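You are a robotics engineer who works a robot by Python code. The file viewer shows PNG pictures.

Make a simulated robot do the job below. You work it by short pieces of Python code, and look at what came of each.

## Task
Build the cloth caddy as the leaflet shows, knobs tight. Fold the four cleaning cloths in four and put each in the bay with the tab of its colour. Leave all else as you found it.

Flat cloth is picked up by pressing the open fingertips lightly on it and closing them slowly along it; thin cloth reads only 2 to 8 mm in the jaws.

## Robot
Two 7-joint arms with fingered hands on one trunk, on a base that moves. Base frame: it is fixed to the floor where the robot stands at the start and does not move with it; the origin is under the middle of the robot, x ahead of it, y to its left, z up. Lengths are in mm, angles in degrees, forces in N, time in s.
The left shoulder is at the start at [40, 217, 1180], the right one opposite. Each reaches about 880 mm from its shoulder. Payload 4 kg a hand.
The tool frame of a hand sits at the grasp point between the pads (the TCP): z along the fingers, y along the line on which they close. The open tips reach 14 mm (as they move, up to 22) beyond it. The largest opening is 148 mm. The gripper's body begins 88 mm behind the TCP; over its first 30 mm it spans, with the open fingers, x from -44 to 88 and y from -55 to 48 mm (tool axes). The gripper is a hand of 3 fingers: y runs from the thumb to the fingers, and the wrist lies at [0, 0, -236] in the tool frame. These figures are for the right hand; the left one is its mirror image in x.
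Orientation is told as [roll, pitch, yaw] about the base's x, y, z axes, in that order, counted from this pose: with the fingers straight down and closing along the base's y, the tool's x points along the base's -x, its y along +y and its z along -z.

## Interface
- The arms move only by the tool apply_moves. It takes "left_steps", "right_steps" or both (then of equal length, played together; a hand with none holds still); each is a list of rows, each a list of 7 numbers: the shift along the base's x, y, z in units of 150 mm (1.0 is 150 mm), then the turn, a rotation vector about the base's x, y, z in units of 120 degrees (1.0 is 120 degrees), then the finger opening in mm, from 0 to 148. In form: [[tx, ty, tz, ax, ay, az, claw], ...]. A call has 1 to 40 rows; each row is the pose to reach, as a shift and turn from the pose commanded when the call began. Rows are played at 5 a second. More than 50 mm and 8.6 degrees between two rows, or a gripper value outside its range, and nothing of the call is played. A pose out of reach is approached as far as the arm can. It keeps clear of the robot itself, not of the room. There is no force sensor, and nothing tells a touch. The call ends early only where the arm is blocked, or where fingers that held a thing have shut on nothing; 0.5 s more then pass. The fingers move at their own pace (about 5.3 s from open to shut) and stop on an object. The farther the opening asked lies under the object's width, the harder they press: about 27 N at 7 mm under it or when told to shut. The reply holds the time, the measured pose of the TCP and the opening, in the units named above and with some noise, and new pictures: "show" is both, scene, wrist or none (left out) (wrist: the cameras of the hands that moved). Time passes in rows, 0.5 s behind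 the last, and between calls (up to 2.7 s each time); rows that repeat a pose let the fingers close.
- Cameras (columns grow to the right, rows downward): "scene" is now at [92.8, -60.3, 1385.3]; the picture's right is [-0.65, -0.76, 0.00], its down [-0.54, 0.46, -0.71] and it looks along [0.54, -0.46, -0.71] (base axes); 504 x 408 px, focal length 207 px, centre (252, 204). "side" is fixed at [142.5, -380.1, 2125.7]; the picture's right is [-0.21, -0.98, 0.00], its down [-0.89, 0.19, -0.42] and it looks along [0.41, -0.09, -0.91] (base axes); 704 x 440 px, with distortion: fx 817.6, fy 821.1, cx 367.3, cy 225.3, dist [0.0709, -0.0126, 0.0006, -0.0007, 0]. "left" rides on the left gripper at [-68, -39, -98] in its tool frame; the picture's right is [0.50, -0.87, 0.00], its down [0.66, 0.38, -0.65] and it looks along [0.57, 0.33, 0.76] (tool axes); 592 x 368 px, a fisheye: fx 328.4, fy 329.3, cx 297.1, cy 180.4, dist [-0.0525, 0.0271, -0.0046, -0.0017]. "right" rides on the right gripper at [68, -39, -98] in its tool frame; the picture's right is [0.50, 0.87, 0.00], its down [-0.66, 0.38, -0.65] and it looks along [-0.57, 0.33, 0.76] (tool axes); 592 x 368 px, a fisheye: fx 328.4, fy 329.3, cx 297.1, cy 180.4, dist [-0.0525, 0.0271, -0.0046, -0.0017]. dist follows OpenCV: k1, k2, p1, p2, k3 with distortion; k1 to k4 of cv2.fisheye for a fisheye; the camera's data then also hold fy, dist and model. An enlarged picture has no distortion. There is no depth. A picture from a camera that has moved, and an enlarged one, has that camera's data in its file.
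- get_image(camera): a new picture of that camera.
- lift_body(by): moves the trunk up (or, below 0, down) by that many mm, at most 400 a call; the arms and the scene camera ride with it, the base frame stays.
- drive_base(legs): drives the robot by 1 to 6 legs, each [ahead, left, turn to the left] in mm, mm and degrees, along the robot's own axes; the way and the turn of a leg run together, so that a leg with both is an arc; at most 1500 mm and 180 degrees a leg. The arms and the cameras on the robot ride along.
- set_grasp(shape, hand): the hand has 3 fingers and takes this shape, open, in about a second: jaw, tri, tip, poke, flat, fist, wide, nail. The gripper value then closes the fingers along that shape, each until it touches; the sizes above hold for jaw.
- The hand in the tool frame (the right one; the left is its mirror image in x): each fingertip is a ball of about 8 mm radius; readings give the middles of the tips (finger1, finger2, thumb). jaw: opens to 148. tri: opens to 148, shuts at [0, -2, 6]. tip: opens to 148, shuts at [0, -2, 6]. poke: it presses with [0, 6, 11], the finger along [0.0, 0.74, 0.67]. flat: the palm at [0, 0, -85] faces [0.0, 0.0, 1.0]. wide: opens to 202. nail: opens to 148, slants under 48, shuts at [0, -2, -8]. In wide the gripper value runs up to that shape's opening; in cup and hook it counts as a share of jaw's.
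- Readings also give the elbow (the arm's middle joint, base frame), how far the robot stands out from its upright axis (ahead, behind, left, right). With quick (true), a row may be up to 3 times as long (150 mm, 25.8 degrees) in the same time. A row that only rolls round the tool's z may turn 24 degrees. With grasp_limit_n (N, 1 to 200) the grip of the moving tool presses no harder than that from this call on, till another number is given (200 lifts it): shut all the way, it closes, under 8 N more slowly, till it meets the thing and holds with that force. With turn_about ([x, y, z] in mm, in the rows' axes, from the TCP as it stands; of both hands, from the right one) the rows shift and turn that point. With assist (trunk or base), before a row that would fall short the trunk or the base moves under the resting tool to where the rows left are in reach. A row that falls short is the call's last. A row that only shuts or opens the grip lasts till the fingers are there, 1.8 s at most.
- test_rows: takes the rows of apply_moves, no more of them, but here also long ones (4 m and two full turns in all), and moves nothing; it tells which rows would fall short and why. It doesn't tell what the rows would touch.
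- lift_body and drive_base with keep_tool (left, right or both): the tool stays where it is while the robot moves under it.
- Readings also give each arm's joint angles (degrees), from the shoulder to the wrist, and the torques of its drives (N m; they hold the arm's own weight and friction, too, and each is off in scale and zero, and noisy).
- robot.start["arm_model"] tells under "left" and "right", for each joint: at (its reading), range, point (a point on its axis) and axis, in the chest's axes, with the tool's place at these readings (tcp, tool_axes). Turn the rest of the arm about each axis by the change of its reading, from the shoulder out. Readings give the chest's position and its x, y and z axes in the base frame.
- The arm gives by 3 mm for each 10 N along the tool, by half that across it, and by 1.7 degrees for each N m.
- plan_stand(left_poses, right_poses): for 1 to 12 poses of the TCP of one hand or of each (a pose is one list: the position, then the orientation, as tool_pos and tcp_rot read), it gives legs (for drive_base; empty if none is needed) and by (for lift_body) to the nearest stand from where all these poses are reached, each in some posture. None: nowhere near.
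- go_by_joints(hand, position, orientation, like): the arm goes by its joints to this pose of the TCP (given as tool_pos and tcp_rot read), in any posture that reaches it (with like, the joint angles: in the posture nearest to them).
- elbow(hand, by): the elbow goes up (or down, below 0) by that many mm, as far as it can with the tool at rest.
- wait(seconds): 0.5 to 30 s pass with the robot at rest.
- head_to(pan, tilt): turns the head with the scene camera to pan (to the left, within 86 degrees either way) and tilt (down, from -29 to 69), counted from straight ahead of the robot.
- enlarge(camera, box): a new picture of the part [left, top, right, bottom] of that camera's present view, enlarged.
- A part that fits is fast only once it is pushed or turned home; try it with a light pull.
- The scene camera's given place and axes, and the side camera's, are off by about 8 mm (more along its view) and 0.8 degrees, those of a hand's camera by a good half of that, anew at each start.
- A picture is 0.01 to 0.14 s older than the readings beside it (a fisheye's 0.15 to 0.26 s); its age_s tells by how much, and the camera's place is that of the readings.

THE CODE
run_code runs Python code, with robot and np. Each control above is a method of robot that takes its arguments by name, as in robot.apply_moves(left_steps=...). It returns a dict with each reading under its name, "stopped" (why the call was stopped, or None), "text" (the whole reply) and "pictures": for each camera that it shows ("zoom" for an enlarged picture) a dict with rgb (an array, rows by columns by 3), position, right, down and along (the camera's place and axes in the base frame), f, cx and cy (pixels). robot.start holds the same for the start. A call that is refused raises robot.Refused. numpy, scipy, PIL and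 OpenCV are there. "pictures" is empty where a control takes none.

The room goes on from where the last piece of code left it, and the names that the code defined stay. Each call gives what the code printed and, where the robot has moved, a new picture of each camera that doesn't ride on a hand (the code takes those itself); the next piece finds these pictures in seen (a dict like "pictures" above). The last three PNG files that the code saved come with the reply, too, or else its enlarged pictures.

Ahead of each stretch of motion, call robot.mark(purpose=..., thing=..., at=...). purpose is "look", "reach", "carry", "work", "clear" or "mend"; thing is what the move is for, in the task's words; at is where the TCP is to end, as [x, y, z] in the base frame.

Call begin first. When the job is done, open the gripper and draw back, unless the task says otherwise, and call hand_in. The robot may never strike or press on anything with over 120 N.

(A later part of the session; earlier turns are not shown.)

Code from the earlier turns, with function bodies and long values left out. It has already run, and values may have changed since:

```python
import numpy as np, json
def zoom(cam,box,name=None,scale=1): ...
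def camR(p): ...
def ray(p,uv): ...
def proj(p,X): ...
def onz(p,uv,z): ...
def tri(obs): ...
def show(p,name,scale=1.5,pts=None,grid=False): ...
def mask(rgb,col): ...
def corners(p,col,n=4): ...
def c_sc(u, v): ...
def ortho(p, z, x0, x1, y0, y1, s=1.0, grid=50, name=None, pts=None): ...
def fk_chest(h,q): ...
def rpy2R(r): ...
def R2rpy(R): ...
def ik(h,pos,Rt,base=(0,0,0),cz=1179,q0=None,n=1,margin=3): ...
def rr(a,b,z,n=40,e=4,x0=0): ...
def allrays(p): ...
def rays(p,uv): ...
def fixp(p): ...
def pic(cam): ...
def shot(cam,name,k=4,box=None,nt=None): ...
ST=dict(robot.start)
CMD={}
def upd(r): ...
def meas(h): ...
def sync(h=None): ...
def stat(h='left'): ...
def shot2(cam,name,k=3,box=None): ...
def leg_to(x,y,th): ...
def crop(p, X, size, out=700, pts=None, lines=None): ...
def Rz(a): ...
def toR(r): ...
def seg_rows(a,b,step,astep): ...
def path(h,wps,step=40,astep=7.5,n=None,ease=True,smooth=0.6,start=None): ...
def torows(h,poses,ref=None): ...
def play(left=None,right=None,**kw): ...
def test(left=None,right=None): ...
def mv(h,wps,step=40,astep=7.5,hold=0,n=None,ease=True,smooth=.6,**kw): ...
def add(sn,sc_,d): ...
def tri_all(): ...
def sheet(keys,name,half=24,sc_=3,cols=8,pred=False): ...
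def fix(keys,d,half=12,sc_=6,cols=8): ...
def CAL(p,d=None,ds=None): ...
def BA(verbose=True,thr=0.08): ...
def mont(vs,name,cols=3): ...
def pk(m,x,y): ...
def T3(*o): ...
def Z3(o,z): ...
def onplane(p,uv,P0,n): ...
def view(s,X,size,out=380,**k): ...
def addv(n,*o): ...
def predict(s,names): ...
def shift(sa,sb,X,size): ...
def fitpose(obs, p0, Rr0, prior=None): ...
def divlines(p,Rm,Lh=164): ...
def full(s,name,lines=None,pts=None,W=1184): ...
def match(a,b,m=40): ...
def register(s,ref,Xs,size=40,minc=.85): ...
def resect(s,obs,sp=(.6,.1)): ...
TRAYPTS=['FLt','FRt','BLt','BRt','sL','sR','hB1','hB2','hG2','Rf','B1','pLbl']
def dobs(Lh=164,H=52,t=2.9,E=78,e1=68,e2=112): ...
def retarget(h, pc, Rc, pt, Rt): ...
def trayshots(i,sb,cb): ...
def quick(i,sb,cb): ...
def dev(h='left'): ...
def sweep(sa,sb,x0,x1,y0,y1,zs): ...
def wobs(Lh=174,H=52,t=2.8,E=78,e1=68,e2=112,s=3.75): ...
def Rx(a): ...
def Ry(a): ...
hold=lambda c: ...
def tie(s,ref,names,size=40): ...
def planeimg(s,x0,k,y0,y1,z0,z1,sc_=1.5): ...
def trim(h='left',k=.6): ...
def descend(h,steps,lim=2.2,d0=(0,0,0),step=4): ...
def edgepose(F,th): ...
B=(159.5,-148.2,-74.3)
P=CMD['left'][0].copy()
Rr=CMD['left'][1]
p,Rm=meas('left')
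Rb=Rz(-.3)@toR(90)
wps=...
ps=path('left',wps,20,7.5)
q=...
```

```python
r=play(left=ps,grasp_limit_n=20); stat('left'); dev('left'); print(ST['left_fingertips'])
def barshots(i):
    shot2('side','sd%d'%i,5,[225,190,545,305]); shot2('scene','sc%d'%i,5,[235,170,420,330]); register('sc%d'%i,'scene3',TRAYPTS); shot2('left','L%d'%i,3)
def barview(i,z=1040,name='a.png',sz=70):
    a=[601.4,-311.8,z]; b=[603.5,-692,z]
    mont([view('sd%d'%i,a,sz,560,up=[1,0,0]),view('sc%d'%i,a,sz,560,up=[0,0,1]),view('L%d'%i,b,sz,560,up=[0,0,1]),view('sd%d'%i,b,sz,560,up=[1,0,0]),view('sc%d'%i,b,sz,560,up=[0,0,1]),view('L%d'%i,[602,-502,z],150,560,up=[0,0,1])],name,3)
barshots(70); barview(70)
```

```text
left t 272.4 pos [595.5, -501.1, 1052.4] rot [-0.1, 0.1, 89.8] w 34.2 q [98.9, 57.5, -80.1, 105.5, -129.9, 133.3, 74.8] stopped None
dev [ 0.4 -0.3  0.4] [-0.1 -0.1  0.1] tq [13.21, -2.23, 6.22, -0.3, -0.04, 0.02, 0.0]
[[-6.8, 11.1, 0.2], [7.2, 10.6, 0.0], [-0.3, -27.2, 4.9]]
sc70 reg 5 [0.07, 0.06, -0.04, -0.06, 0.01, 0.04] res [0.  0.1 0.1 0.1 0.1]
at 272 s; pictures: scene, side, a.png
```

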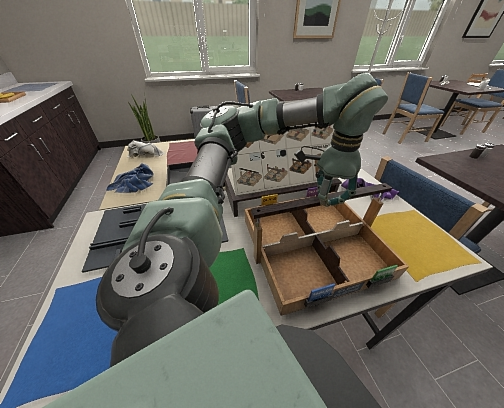

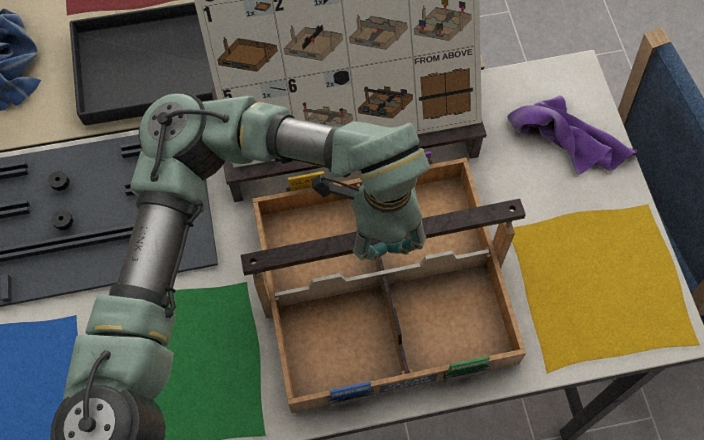

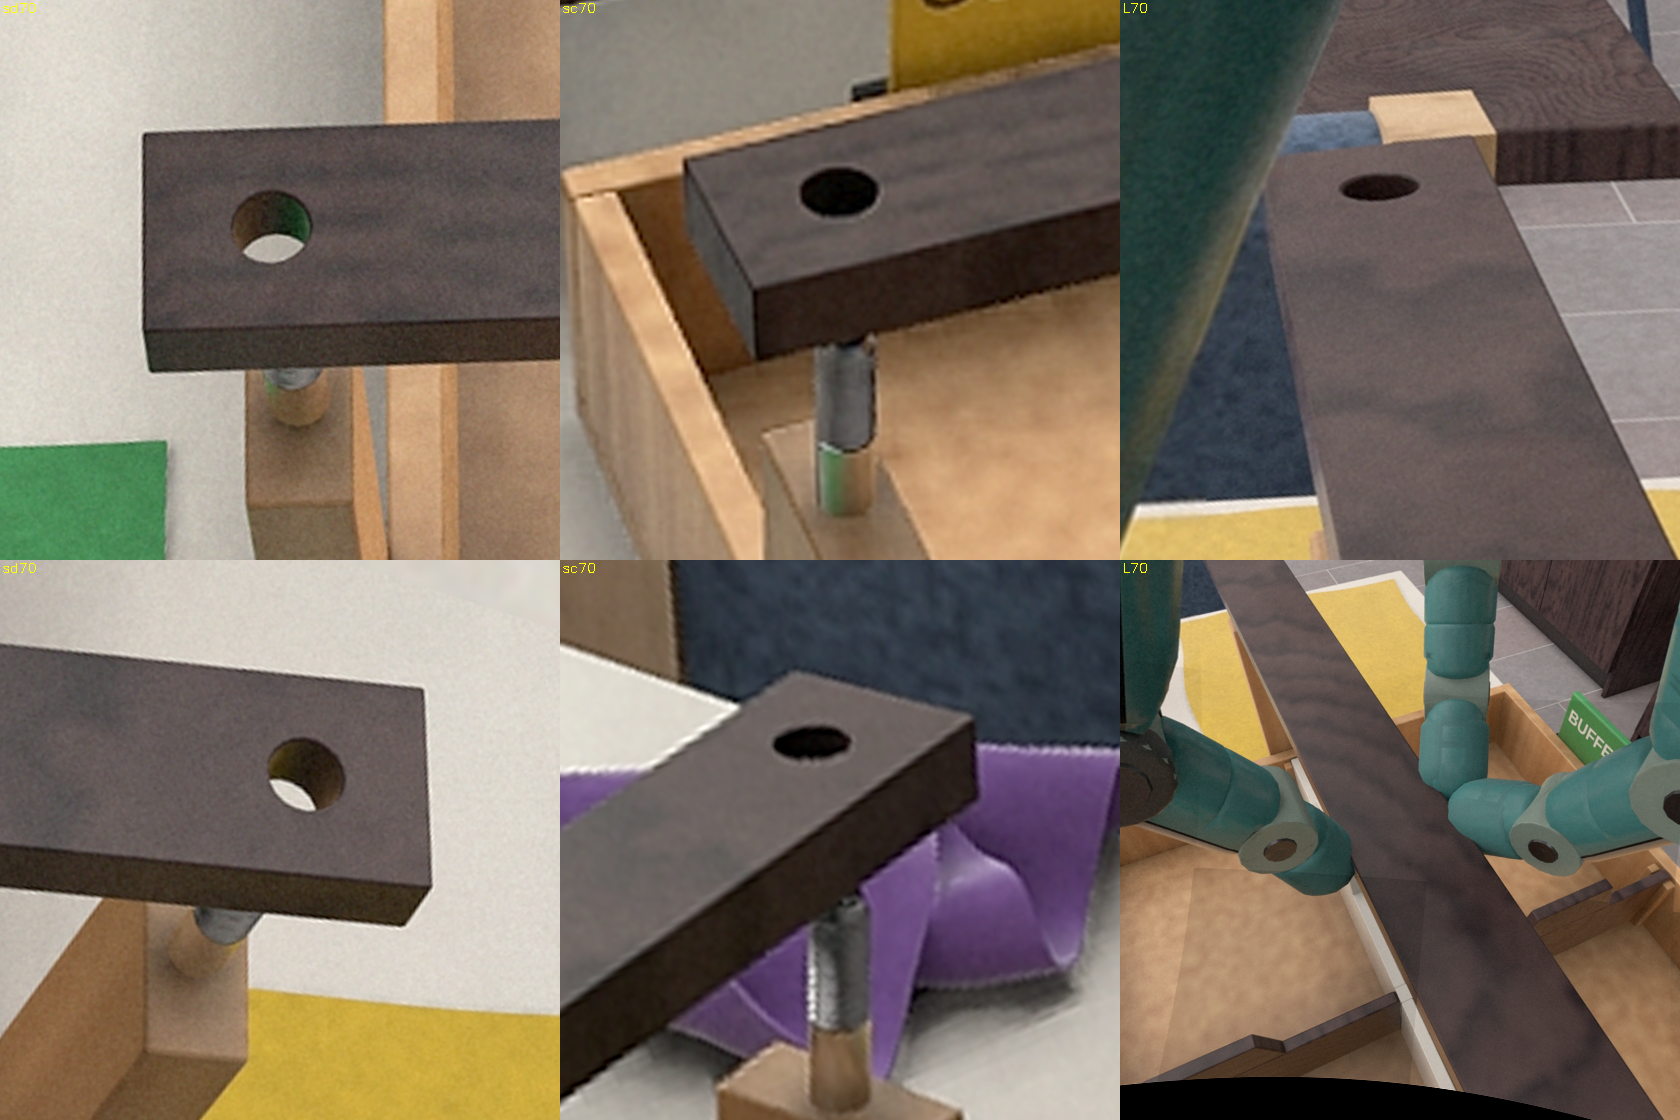

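```python
hL,e1=T3(('a',272,227),('a',839,192)); hR,e2=T3(('a',307,774),('a',812,742)); print(hL,e1,hR,e2,np.linalg.norm(hL-hR),T3(('a',307,774),('a',812,742),('a',1379,186)))
print('corners L',T3(('a',143,133),('a',684,159)),T3(('a',143,329),('a',754,288)),T3(('a',149,372),('a',756,361)))
print('corners R',T3(('a',424,689),('a',795,671)),T3(('a',432,887),('a',974,717)),T3(('a',405,926),('a',978,799)))
a=[601.4,-311.8,1022]; b=[603.5,-692,1022]
mont([view('sdS',a,40,450,up=[1,0,0]),view('scS',a,50,450,up=[0,0,1]),view('sdS',b,40,450,up=[1,0,0]),view('scS',b,50,450,up=[0,0,1]),
      view('sd70',a,40,450,up=[1,0,0]),view('sc70',a,50,450,up=[0,0,1]),view('sd70',b,40,450,up=[1,0,0]),view('sc70',b,50,450,up=[0,0,1])],'b.png',4)
```

```text
[ 602.43 -311.85 1053.94] [0.2, 0.2] [ 607.38 -691.75 1052.75] [0.1, 0.1] 379.9280837840005 (array([ 606.72, -691.26, 1053.13]), [0.5, 0.4, 0.7])
corners L (array([ 615.96, -295.89, 1052.69]), [0.5, 0.5]) (array([ 588.6 , -296.18, 1054.95]), [0.4, 0.4]) (array([ 587.55, -296.04, 1043.71]), [0.3, 0.3])
corners R (array([ 621.19, -707.33, 1051.67]), [0.2, 0.2]) (array([ 593.84, -707.65, 1053.5 ]), [0.2, 0.2]) (array([ 593.06, -707.69, 1041.97]), [0.2, 0.2])
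at 272 s; pictures: b.png
```

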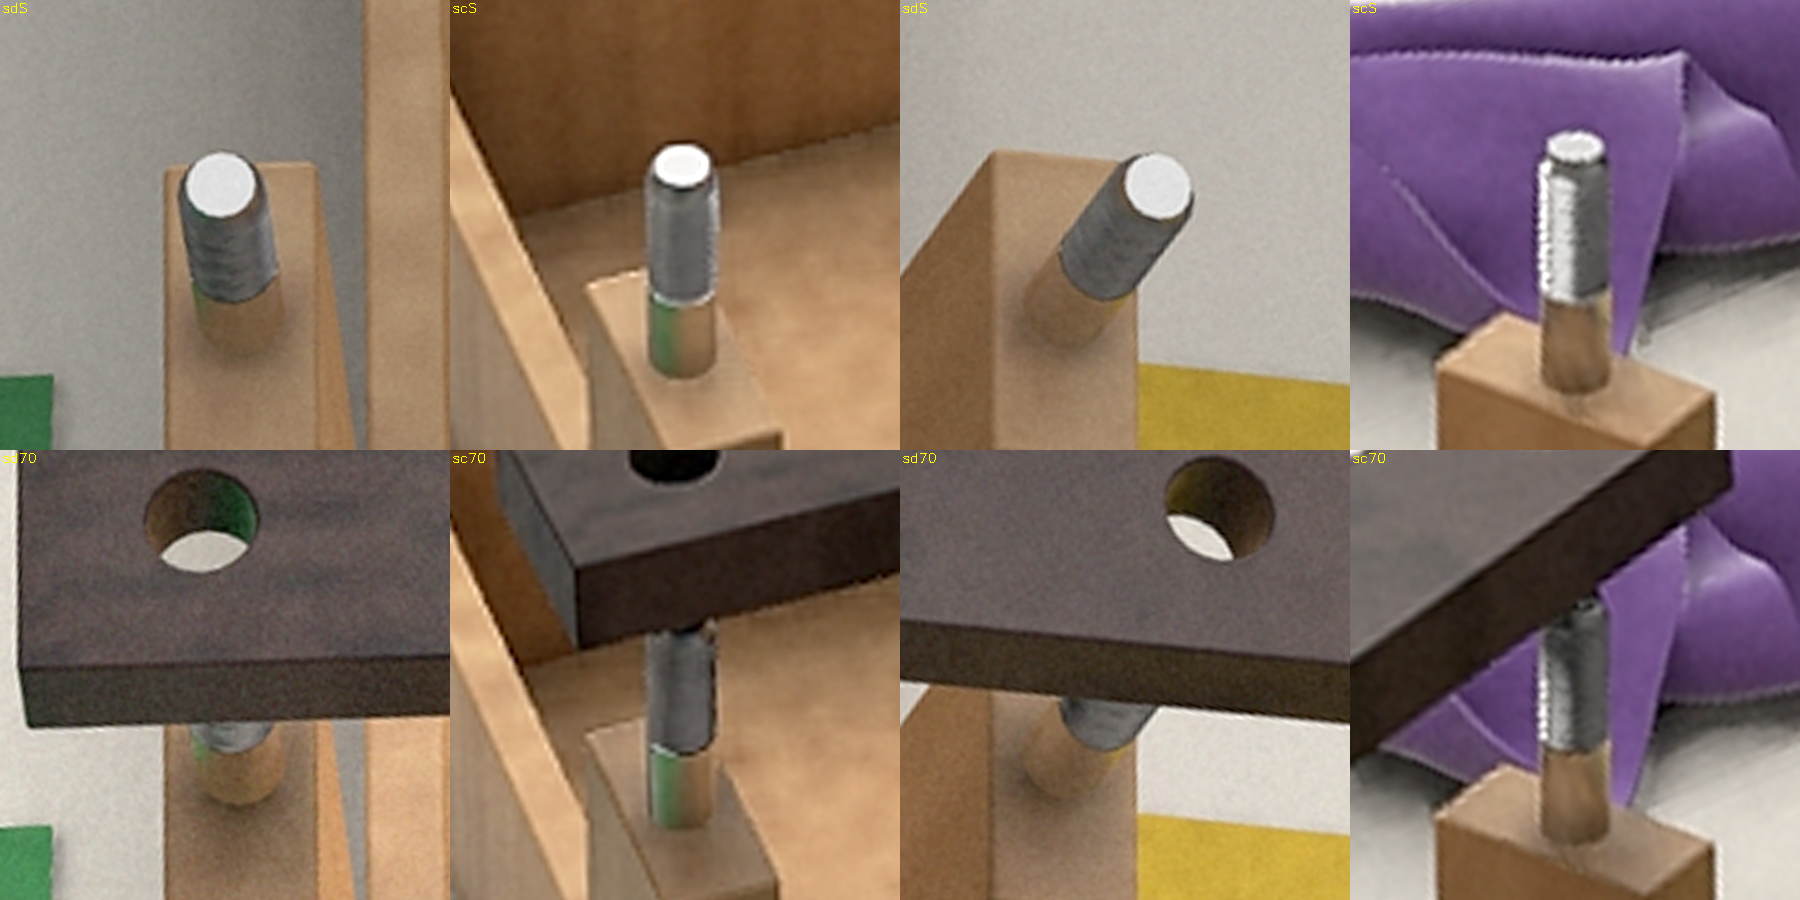

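```python
sL,e1=T3(('b',221,185),('b',684,164)); sR,e2=T3(('b',1158,186),('b',1575,147)); print(sL,e1,sR,e2)
def barR(hL,hR,roll):
    y=(hL-hR)/np.linalg.norm(hL-hR); x=np.cross(y,[0,0,1.]); x/=np.linalg.norm(x); z=np.cross(x,y)
    return np.c_[x,y,z]@Ry(roll)
Rc=barR(hL,hR,4.3); Rg=barR(sL,sR,0); pc=(hL+hR)/2; pt=(sL+sR)/2+[0,0,12+2.5]
pn,Rn=retarget('left',pc,Rc,pt,Rg); print(pn,R2rpy(Rn))
r=mv('left',[(pn,Rn,None)],step=3,astep=1.5,grasp_limit_n=20); dev('left')
barshots(71); barview(71,1036,sz=50)
```

```text
[ 600.82 -312.34 1031.88] [0.4, 0.4] [ 603.46 -692.18 1031.88] [0.1, 0.1]
[ 592.47 -501.2  1044.3 ] [-4.3   0.1  89.34]
left t 273.7 pos [592.8, -501.6, 1044.5] rot [-4.2, 0.3, 89.3] w 34.2 q [99.2, 56.5, -81.8, 108.4, -133.1, 133.6, 76.9] stopped None
dev [ 0.3 -0.4  0.2] [-0.2  0.1 -0. ] tq [13.2, -1.16, 6.48, -0.24, -0.35, -0.1, 0.04]
sc71 reg 7 [0.22, 0.03, 0.25, -0.05, 0.04, 0.03] res [0.1 0.2 0.1 0.1 0.2 0.2 0.3]
at 274 s; pictures: scene, side, a.png
```

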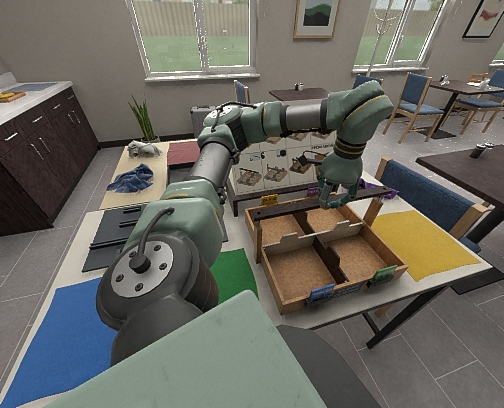

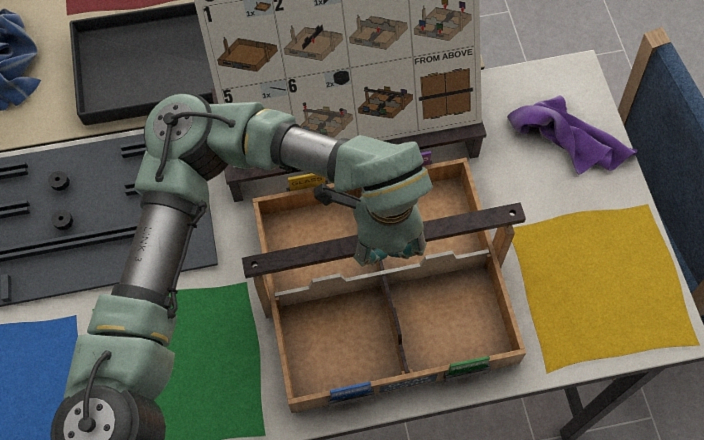

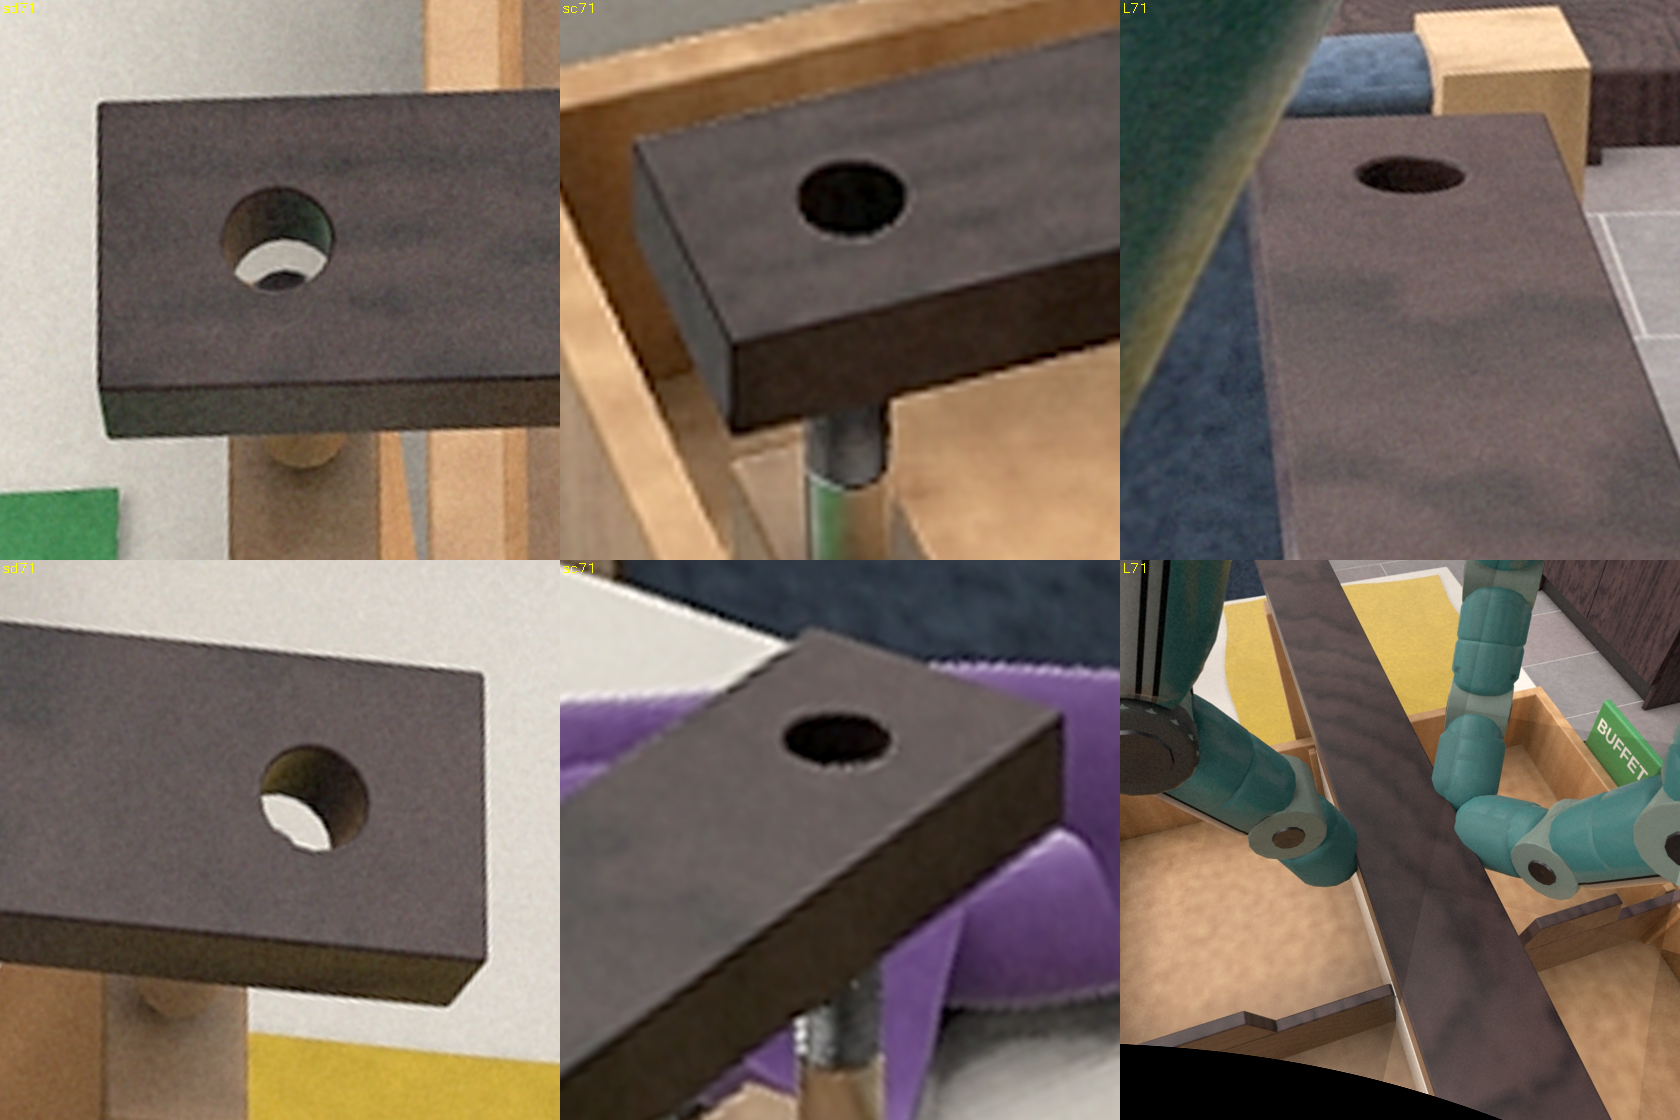

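```python
hL,e1=T3(('a',277,239),('a',853,198)); hR,e2=T3(('a',314,798),('a',837,739)); print(hL-sL,e1,hR-sR,e2)
d=((sL+sR)/2-(hL+hR)/2); print(d)
if np.abs((hL-sL)[:2]).max()<1.5 and np.abs((hR-sR)[:2]).max()<1.5:
    ok=descend('left',[7],lim=1.5,d0=(d[0],d[1],0),step=2.5)
    barshots(72); barview(72,1030,sz=60)
```

```text
[-0.2  -0.11 14.69] [0.3, 0.3] [ 0.24  0.02 14.23] [0.2, 0.2]
[ -0.02   0.05 -14.46]
left t 274.9 pos [592.7, -501.9, 1038.1] rot [-4.1, 0.3, 89.3] w 34.2 q [98.2, 56.6, -81.6, 108.7, -133.3, 132.8, 77.6] stopped None
dev [ 0.2 -0.7  0.8] [-0.2  0.2 -0. ] tq [13.16, -0.46, 6.53, -0.44, -0.21, -0.1, 0.1]
sc72 reg 6 [0.12, -0.11, -0.0, -0.05, 0.02, 0.04] res [0.1 0.1 0.  0.1 0.2 0.2]
at 275 s; pictures: scene, side, a.png
```

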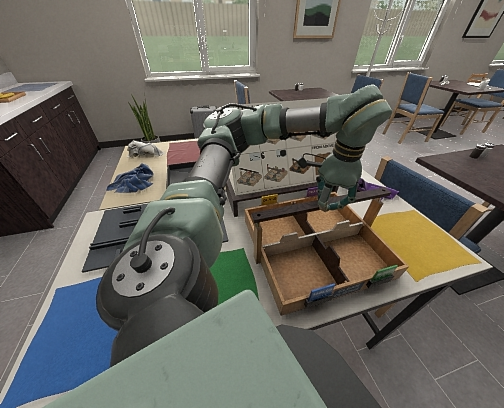

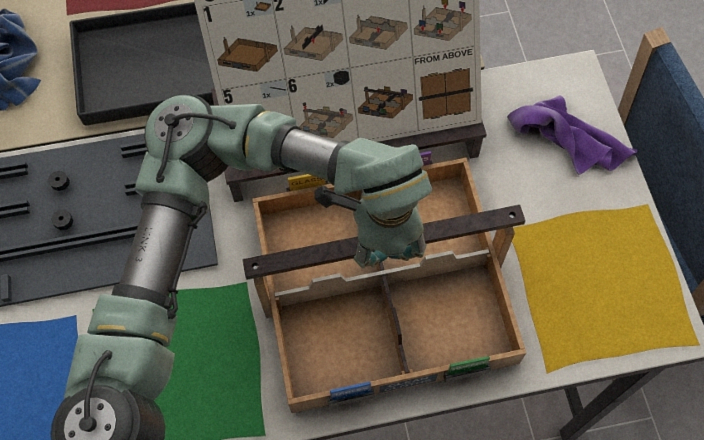

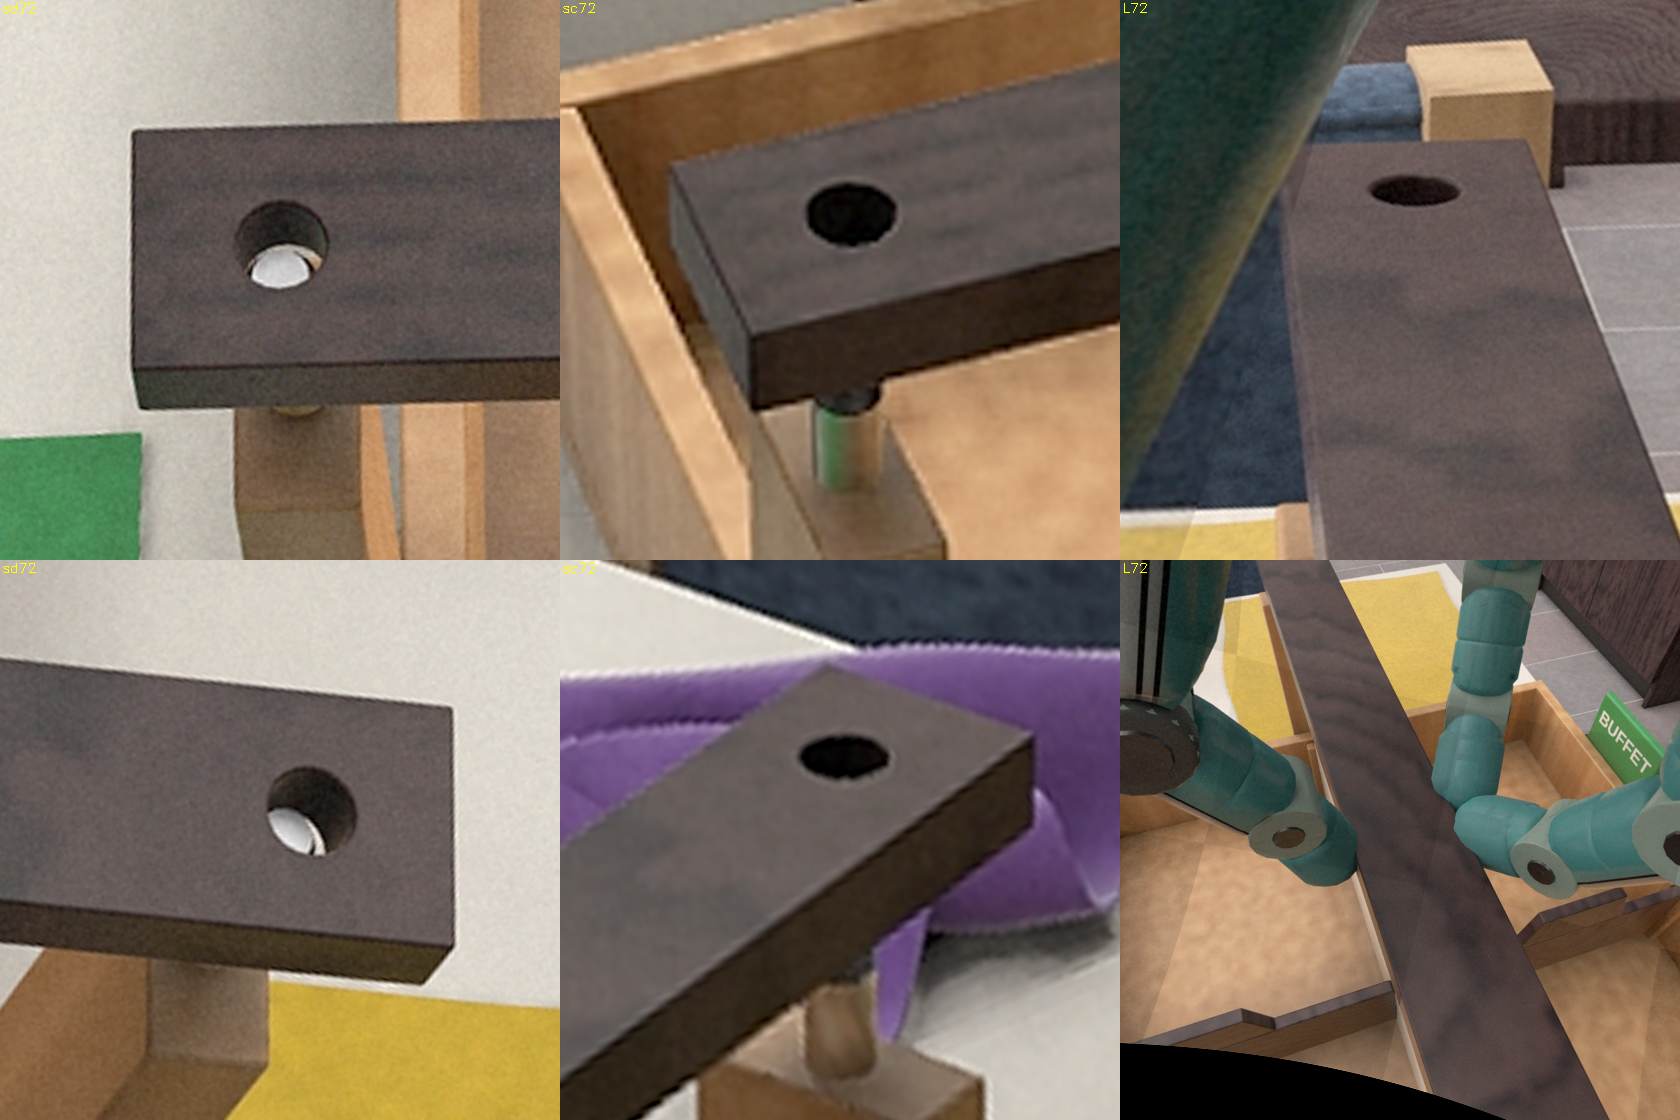

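```python
ok=descend('left',[24,28],lim=2.0,d0=(0,0.4,0),step=5)
barshots(73); barview(73,1012,sz=70)
```

```text
left t 276.7 pos [592.3, -500.9, 1017.3] rot [-4.2, 0.6, 89.4] w 34.5 q [94.8, 57.2, -80.9, 110.1, -133.9, 130.0, 79.8] stopped None
dev [-0.2 -0.1  4. ] [-0.5  0.1  0.1] tq [9.91, -1.27, 4.27, 0.16, 0.11, -0.06, 0.07]
sc73 reg 6 [0.07, 0.06, -0.02, -0.06, 0.01, 0.02] res [0.  0.2 0.1 0.  0.3 0.1]
at 277 s; pictures: scene, side, a.png
```

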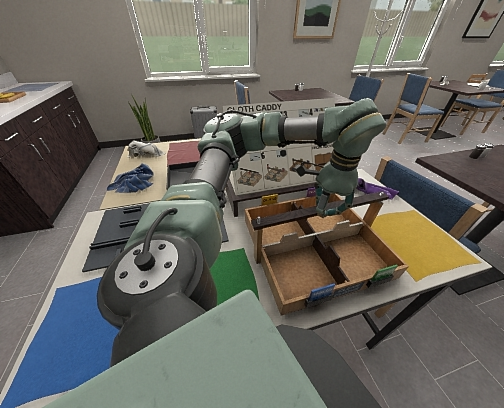

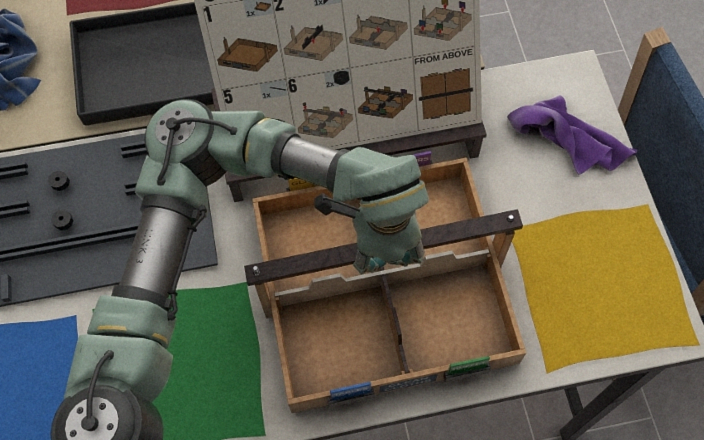

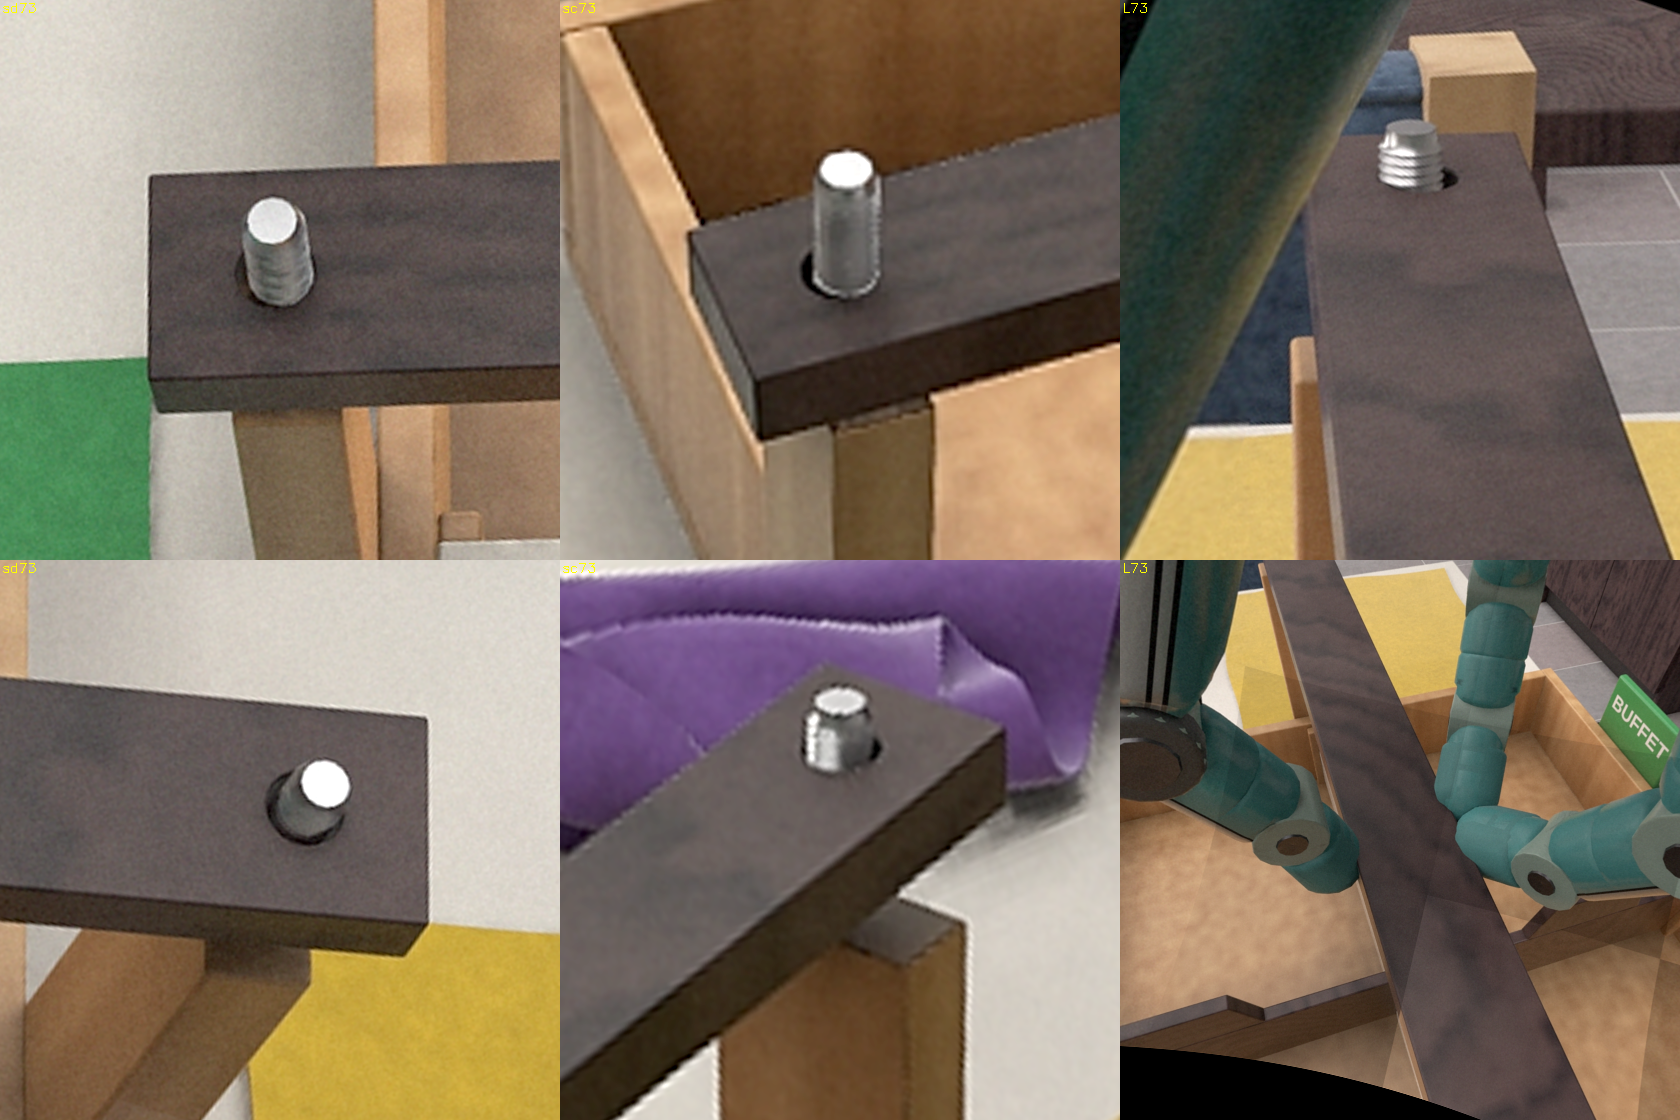

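```python
cL=[T3(('a',150,176),('a',691,232))[0],T3(('a',151,380),('a',758,379))[0],T3(('a',157,412),('a',760,440))[0]]
cR=[T3(('a',427,717),('a',828,662))[0],T3(('a',429,922),('a',1005,729))[0],T3(('a',405,955),('a',1007,801))[0]]
print(np.array(cL),np.array(cR))
hL=(cL[0]+cL[1])/2+[0,-15.9,0]; hR=(cR[0]+cR[1])/2+[0,15.8,0]; print(hL-sL,hR-sR)
print(T3(('a',274,219),('a',848,171)),T3(('a',324,783),('a',841,701)))
mont([view('sd73',[601,-312,1018],24,600,up=[1,0,0]),view('sd73',[603.5,-692,1026],24,600,up=[1,0,0]),view('L73',[603.5,-692,1026],24,600,up=[0,0,1])],'b.png',3)
```

```text
[[ 615.02 -296.08 1013.  ]
 [ 587.41 -296.15 1013.49]
 [ 587.41 -296.2  1002.52]] [[ 616.03 -707.   1026.39]
 [ 589.06 -707.3  1025.62]
 [ 588.52 -707.27 1015.33]]
[  0.39   0.32 -18.64] [-0.92  0.83 -5.88]
(array([ 601.47, -312.5 , 1030.75]), [0.4, 0.4]) (array([ 603.24, -691.91, 1032.19]), [0.0, 0.0])
at 277 s; pictures: b.png
```

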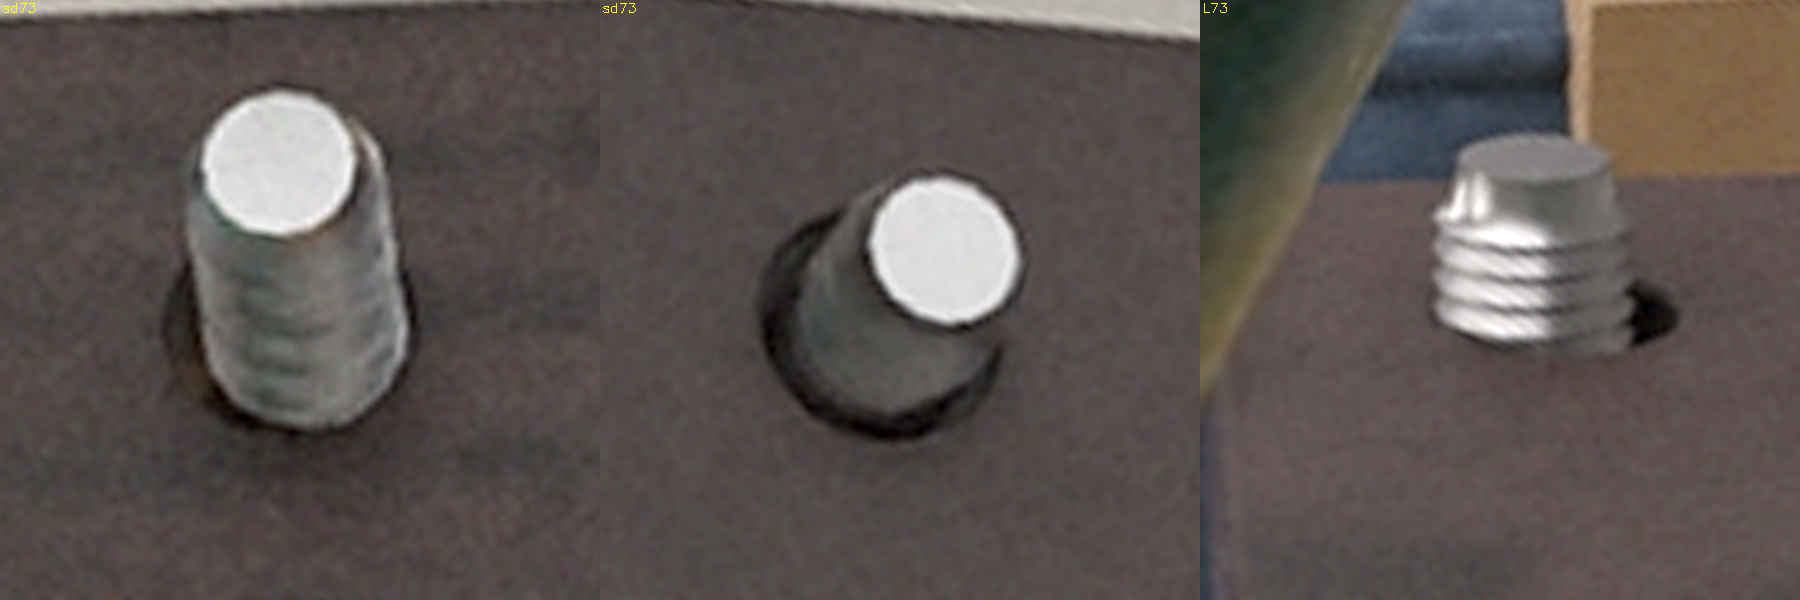

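```python
robot.mark(purpose='work',thing='handle bar (seat it on the studs)',at=[592.8,-501.5,1011])
P=CMD['left'][0].copy(); R0_=CMD['left'][1]; print(P)
R1=Rz(.22)@R0_
r=mv('left',[(P+[0.3,-0.6,6.5],R1,None,2.5)],smooth=0); dev('left')
shot2('left','L74',3); shot2('side','sd74',5,[225,190,545,305])
mont([view('sd74',[601,-312,1018],24,600,up=[1,0,0]),view('sd74',[603.5,-692,1026],24,600,up=[1,0,0]),view('L74',[603.5,-692,1026],24,600,up=[0,0,1])],'b.png',3)
```

```text
[ 592.45 -500.76 1013.3 ]
left t 278.1 pos [592.5, -501.1, 1019.9] rot [-4.4, 0.0, 89.4] w 34.2 q [95.6, 56.9, -81.4, 109.7, -133.9, 130.9, 79.3] stopped None
dev [-0.3  0.3  0.1] [ 0.1 -0.1 -0.2] tq [14.14, -1.34, 6.08, -0.8, -0.05, 0.1, 0.04]
at 278 s; pictures: scene, side, b.png
```

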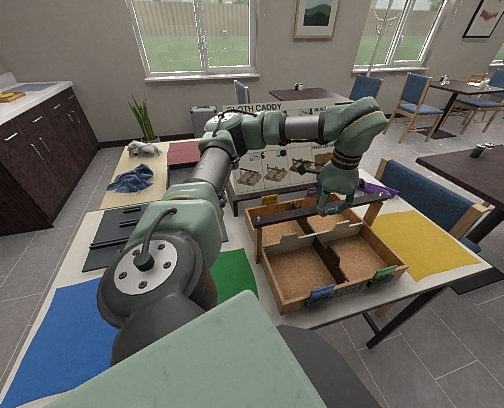

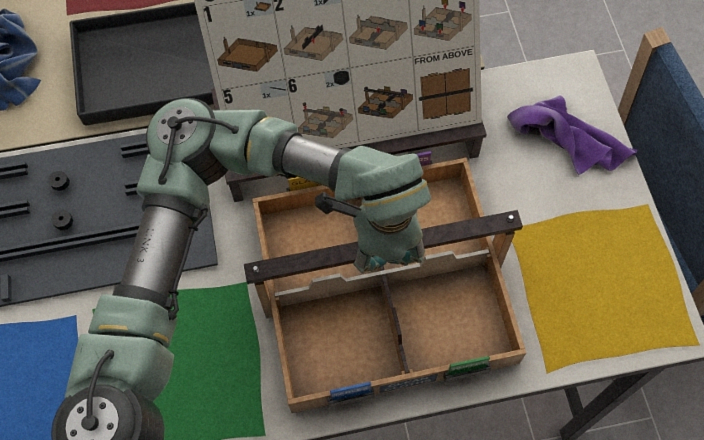

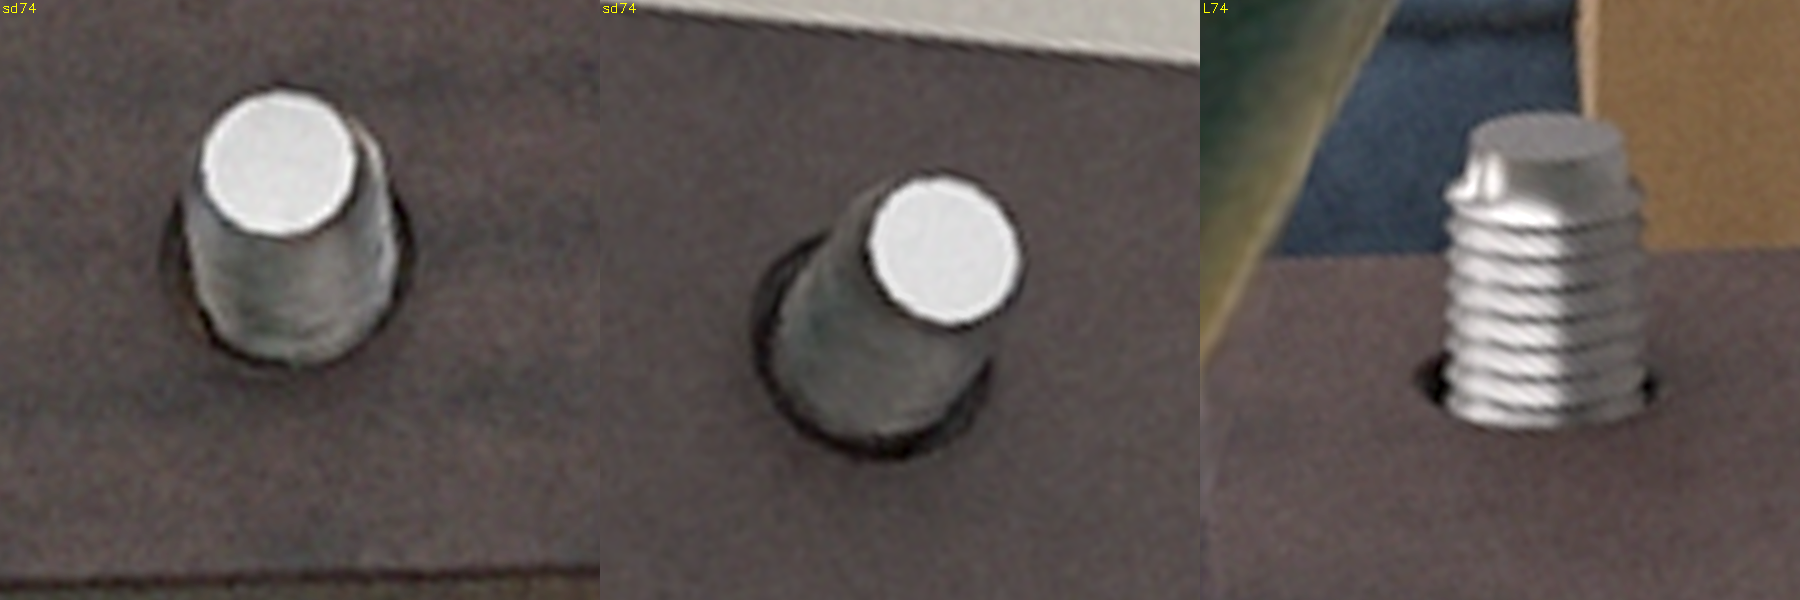

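```python
ok=descend('left',[9],lim=2.0,step=3)
barshots(75); barview(75,1012,sz=70)
```

```text
left t 280.0 pos [592.4, -501.3, 1011.7] rot [-4.3, 0.0, 89.4] w 34.2 q [94.3, 57.0, -81.2, 110.0, -134.1, 129.9, 80.0] stopped None
dev [-0.4  0.1  0.9] [ 0.1  0.  -0.2] tq [13.34, -0.78, 5.44, -0.21, -0.03, 0.09, -0.02]
sc75 reg 7 [0.09, 0.02, -0.03, -0.06, 0.01, 0.02] res [0.1 0.1 0.1 0.  0.3 0.2 0.2]
at 280 s; pictures: scene, side, a.png
```

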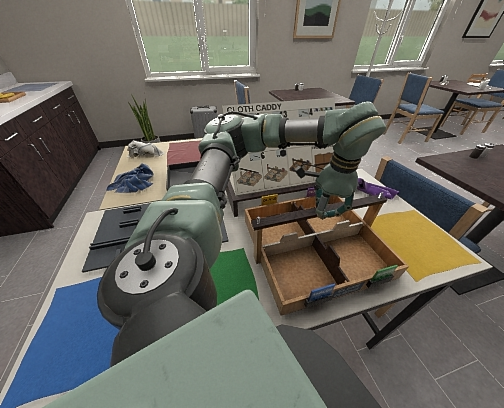

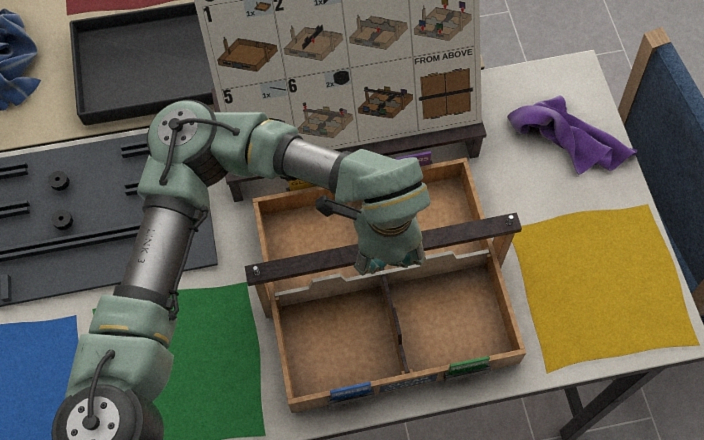

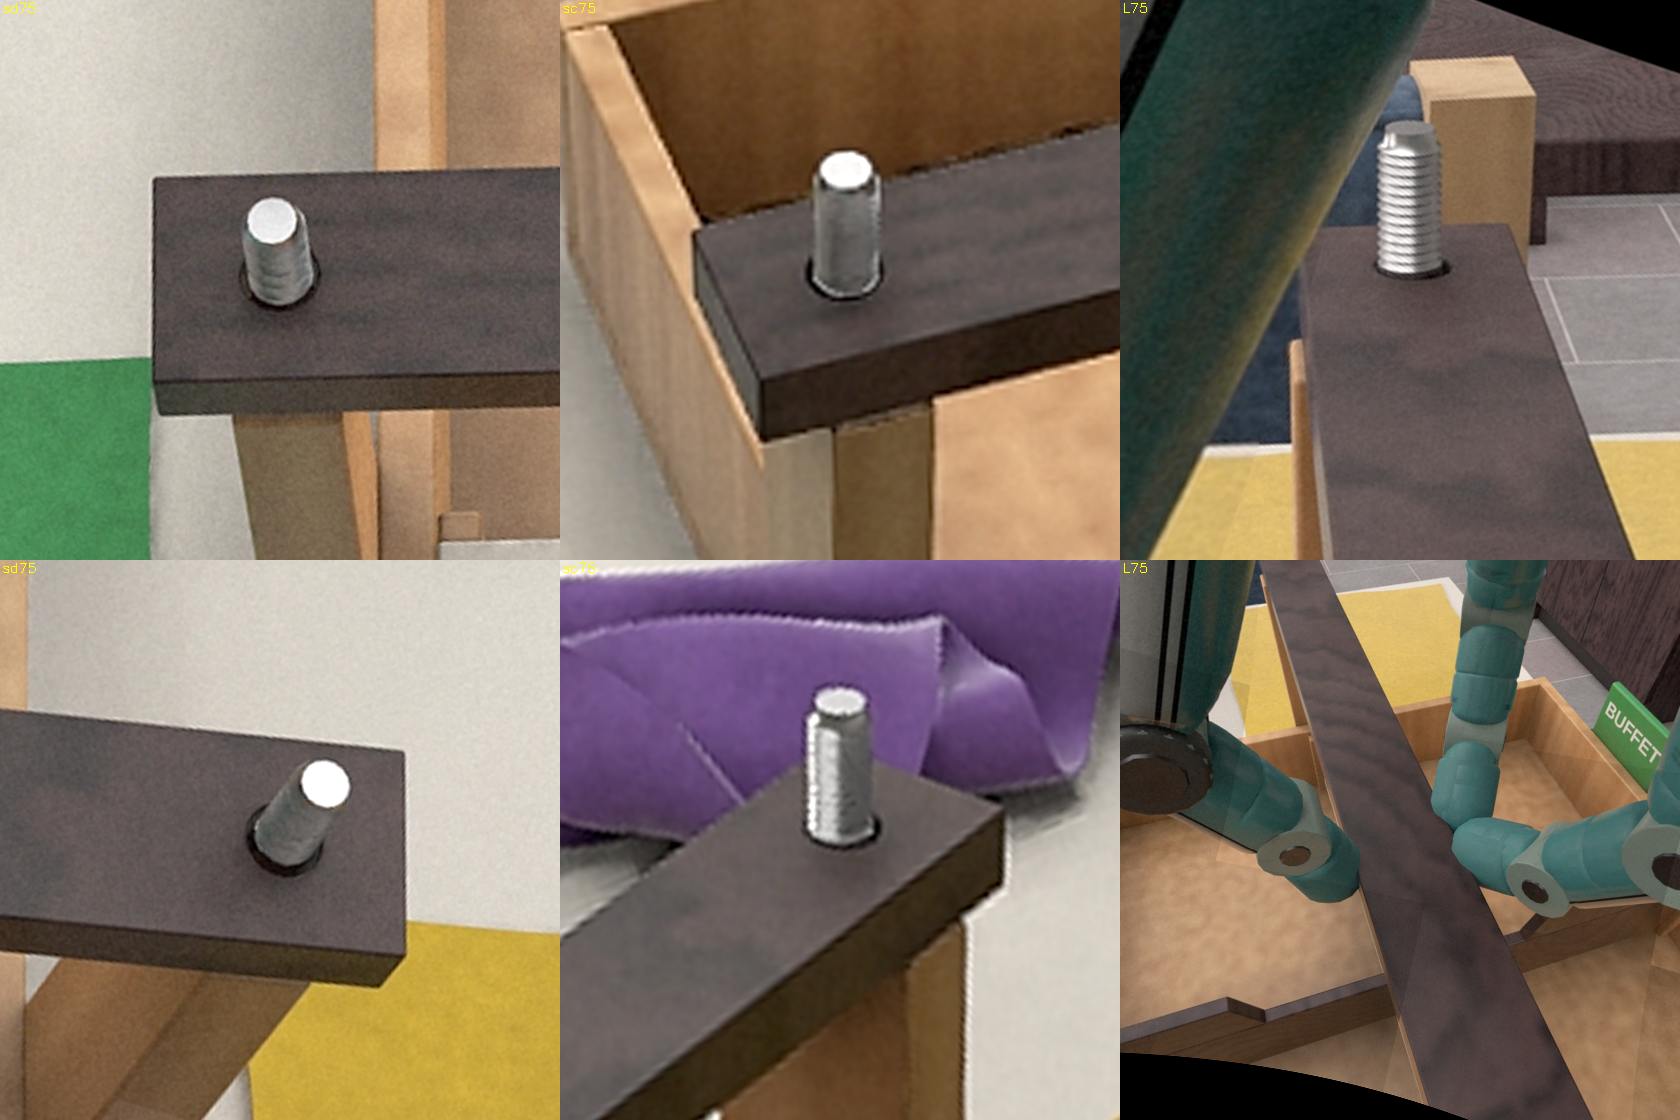

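```python
q=ST['left_joint angles']
for nm,p_ in (('sL',[601,-312,1035]),('sR',[603.5,-692,1035]),('k1',[820,-3,877]),('k2',[895,-3,877])):
    for yw in (90,60):
        e,q1,el=ik('left',p_,toR(yw),B,1179,q,1,2); print(nm,yw,round(e,1),q1.round(0),el.round(0))
# which stored shots see the knobs
K=np.array([820,-3,876.])
vs=[]
for n in ['sd67','scene3','L30','L33','L34','L37','L38','L42','L43','L3','L4','L5']:
    try: vs.append(view(n,K,70,400,up=[0,0,1]))
    except Exception as e: print(n,e)
mont(vs,'a.png',4)
```

```text
sL 90 0.0 [  98.   86.  -76.  137. -121.  131.   80.] [ 742.  -84. 1194.]
sL 60 0.0 [  99.   86.  -77.  137. -121.  131.   50.] [ 742.  -83. 1194.]
sR 90 0.0 [  97.   26.  -86.   48. -133.  124.   53.] [ 601. -416. 1224.]
sR 60 0.0 [  98.   26.  -89.   48. -129.  122.   24.] [ 601. -416. 1229.]
k1 90 0.0 [  94.  132. -102.  100. -124.   97.   14.] [ 600.  163. 1157.]
k1 60 0.0 [  90.  131. -102.  100. -121.   93.  -14.] [ 602.  162. 1171.]
k2 90 0.0 [  88.  121. -103.   80. -113.   91.    6.] [ 651.  117. 1178.]
k2 60 0.0 [  91.  121. -103.   80. -116.   93.  -25.] [ 650.  118. 1170.]
at 280 s; pictures: a.png
```

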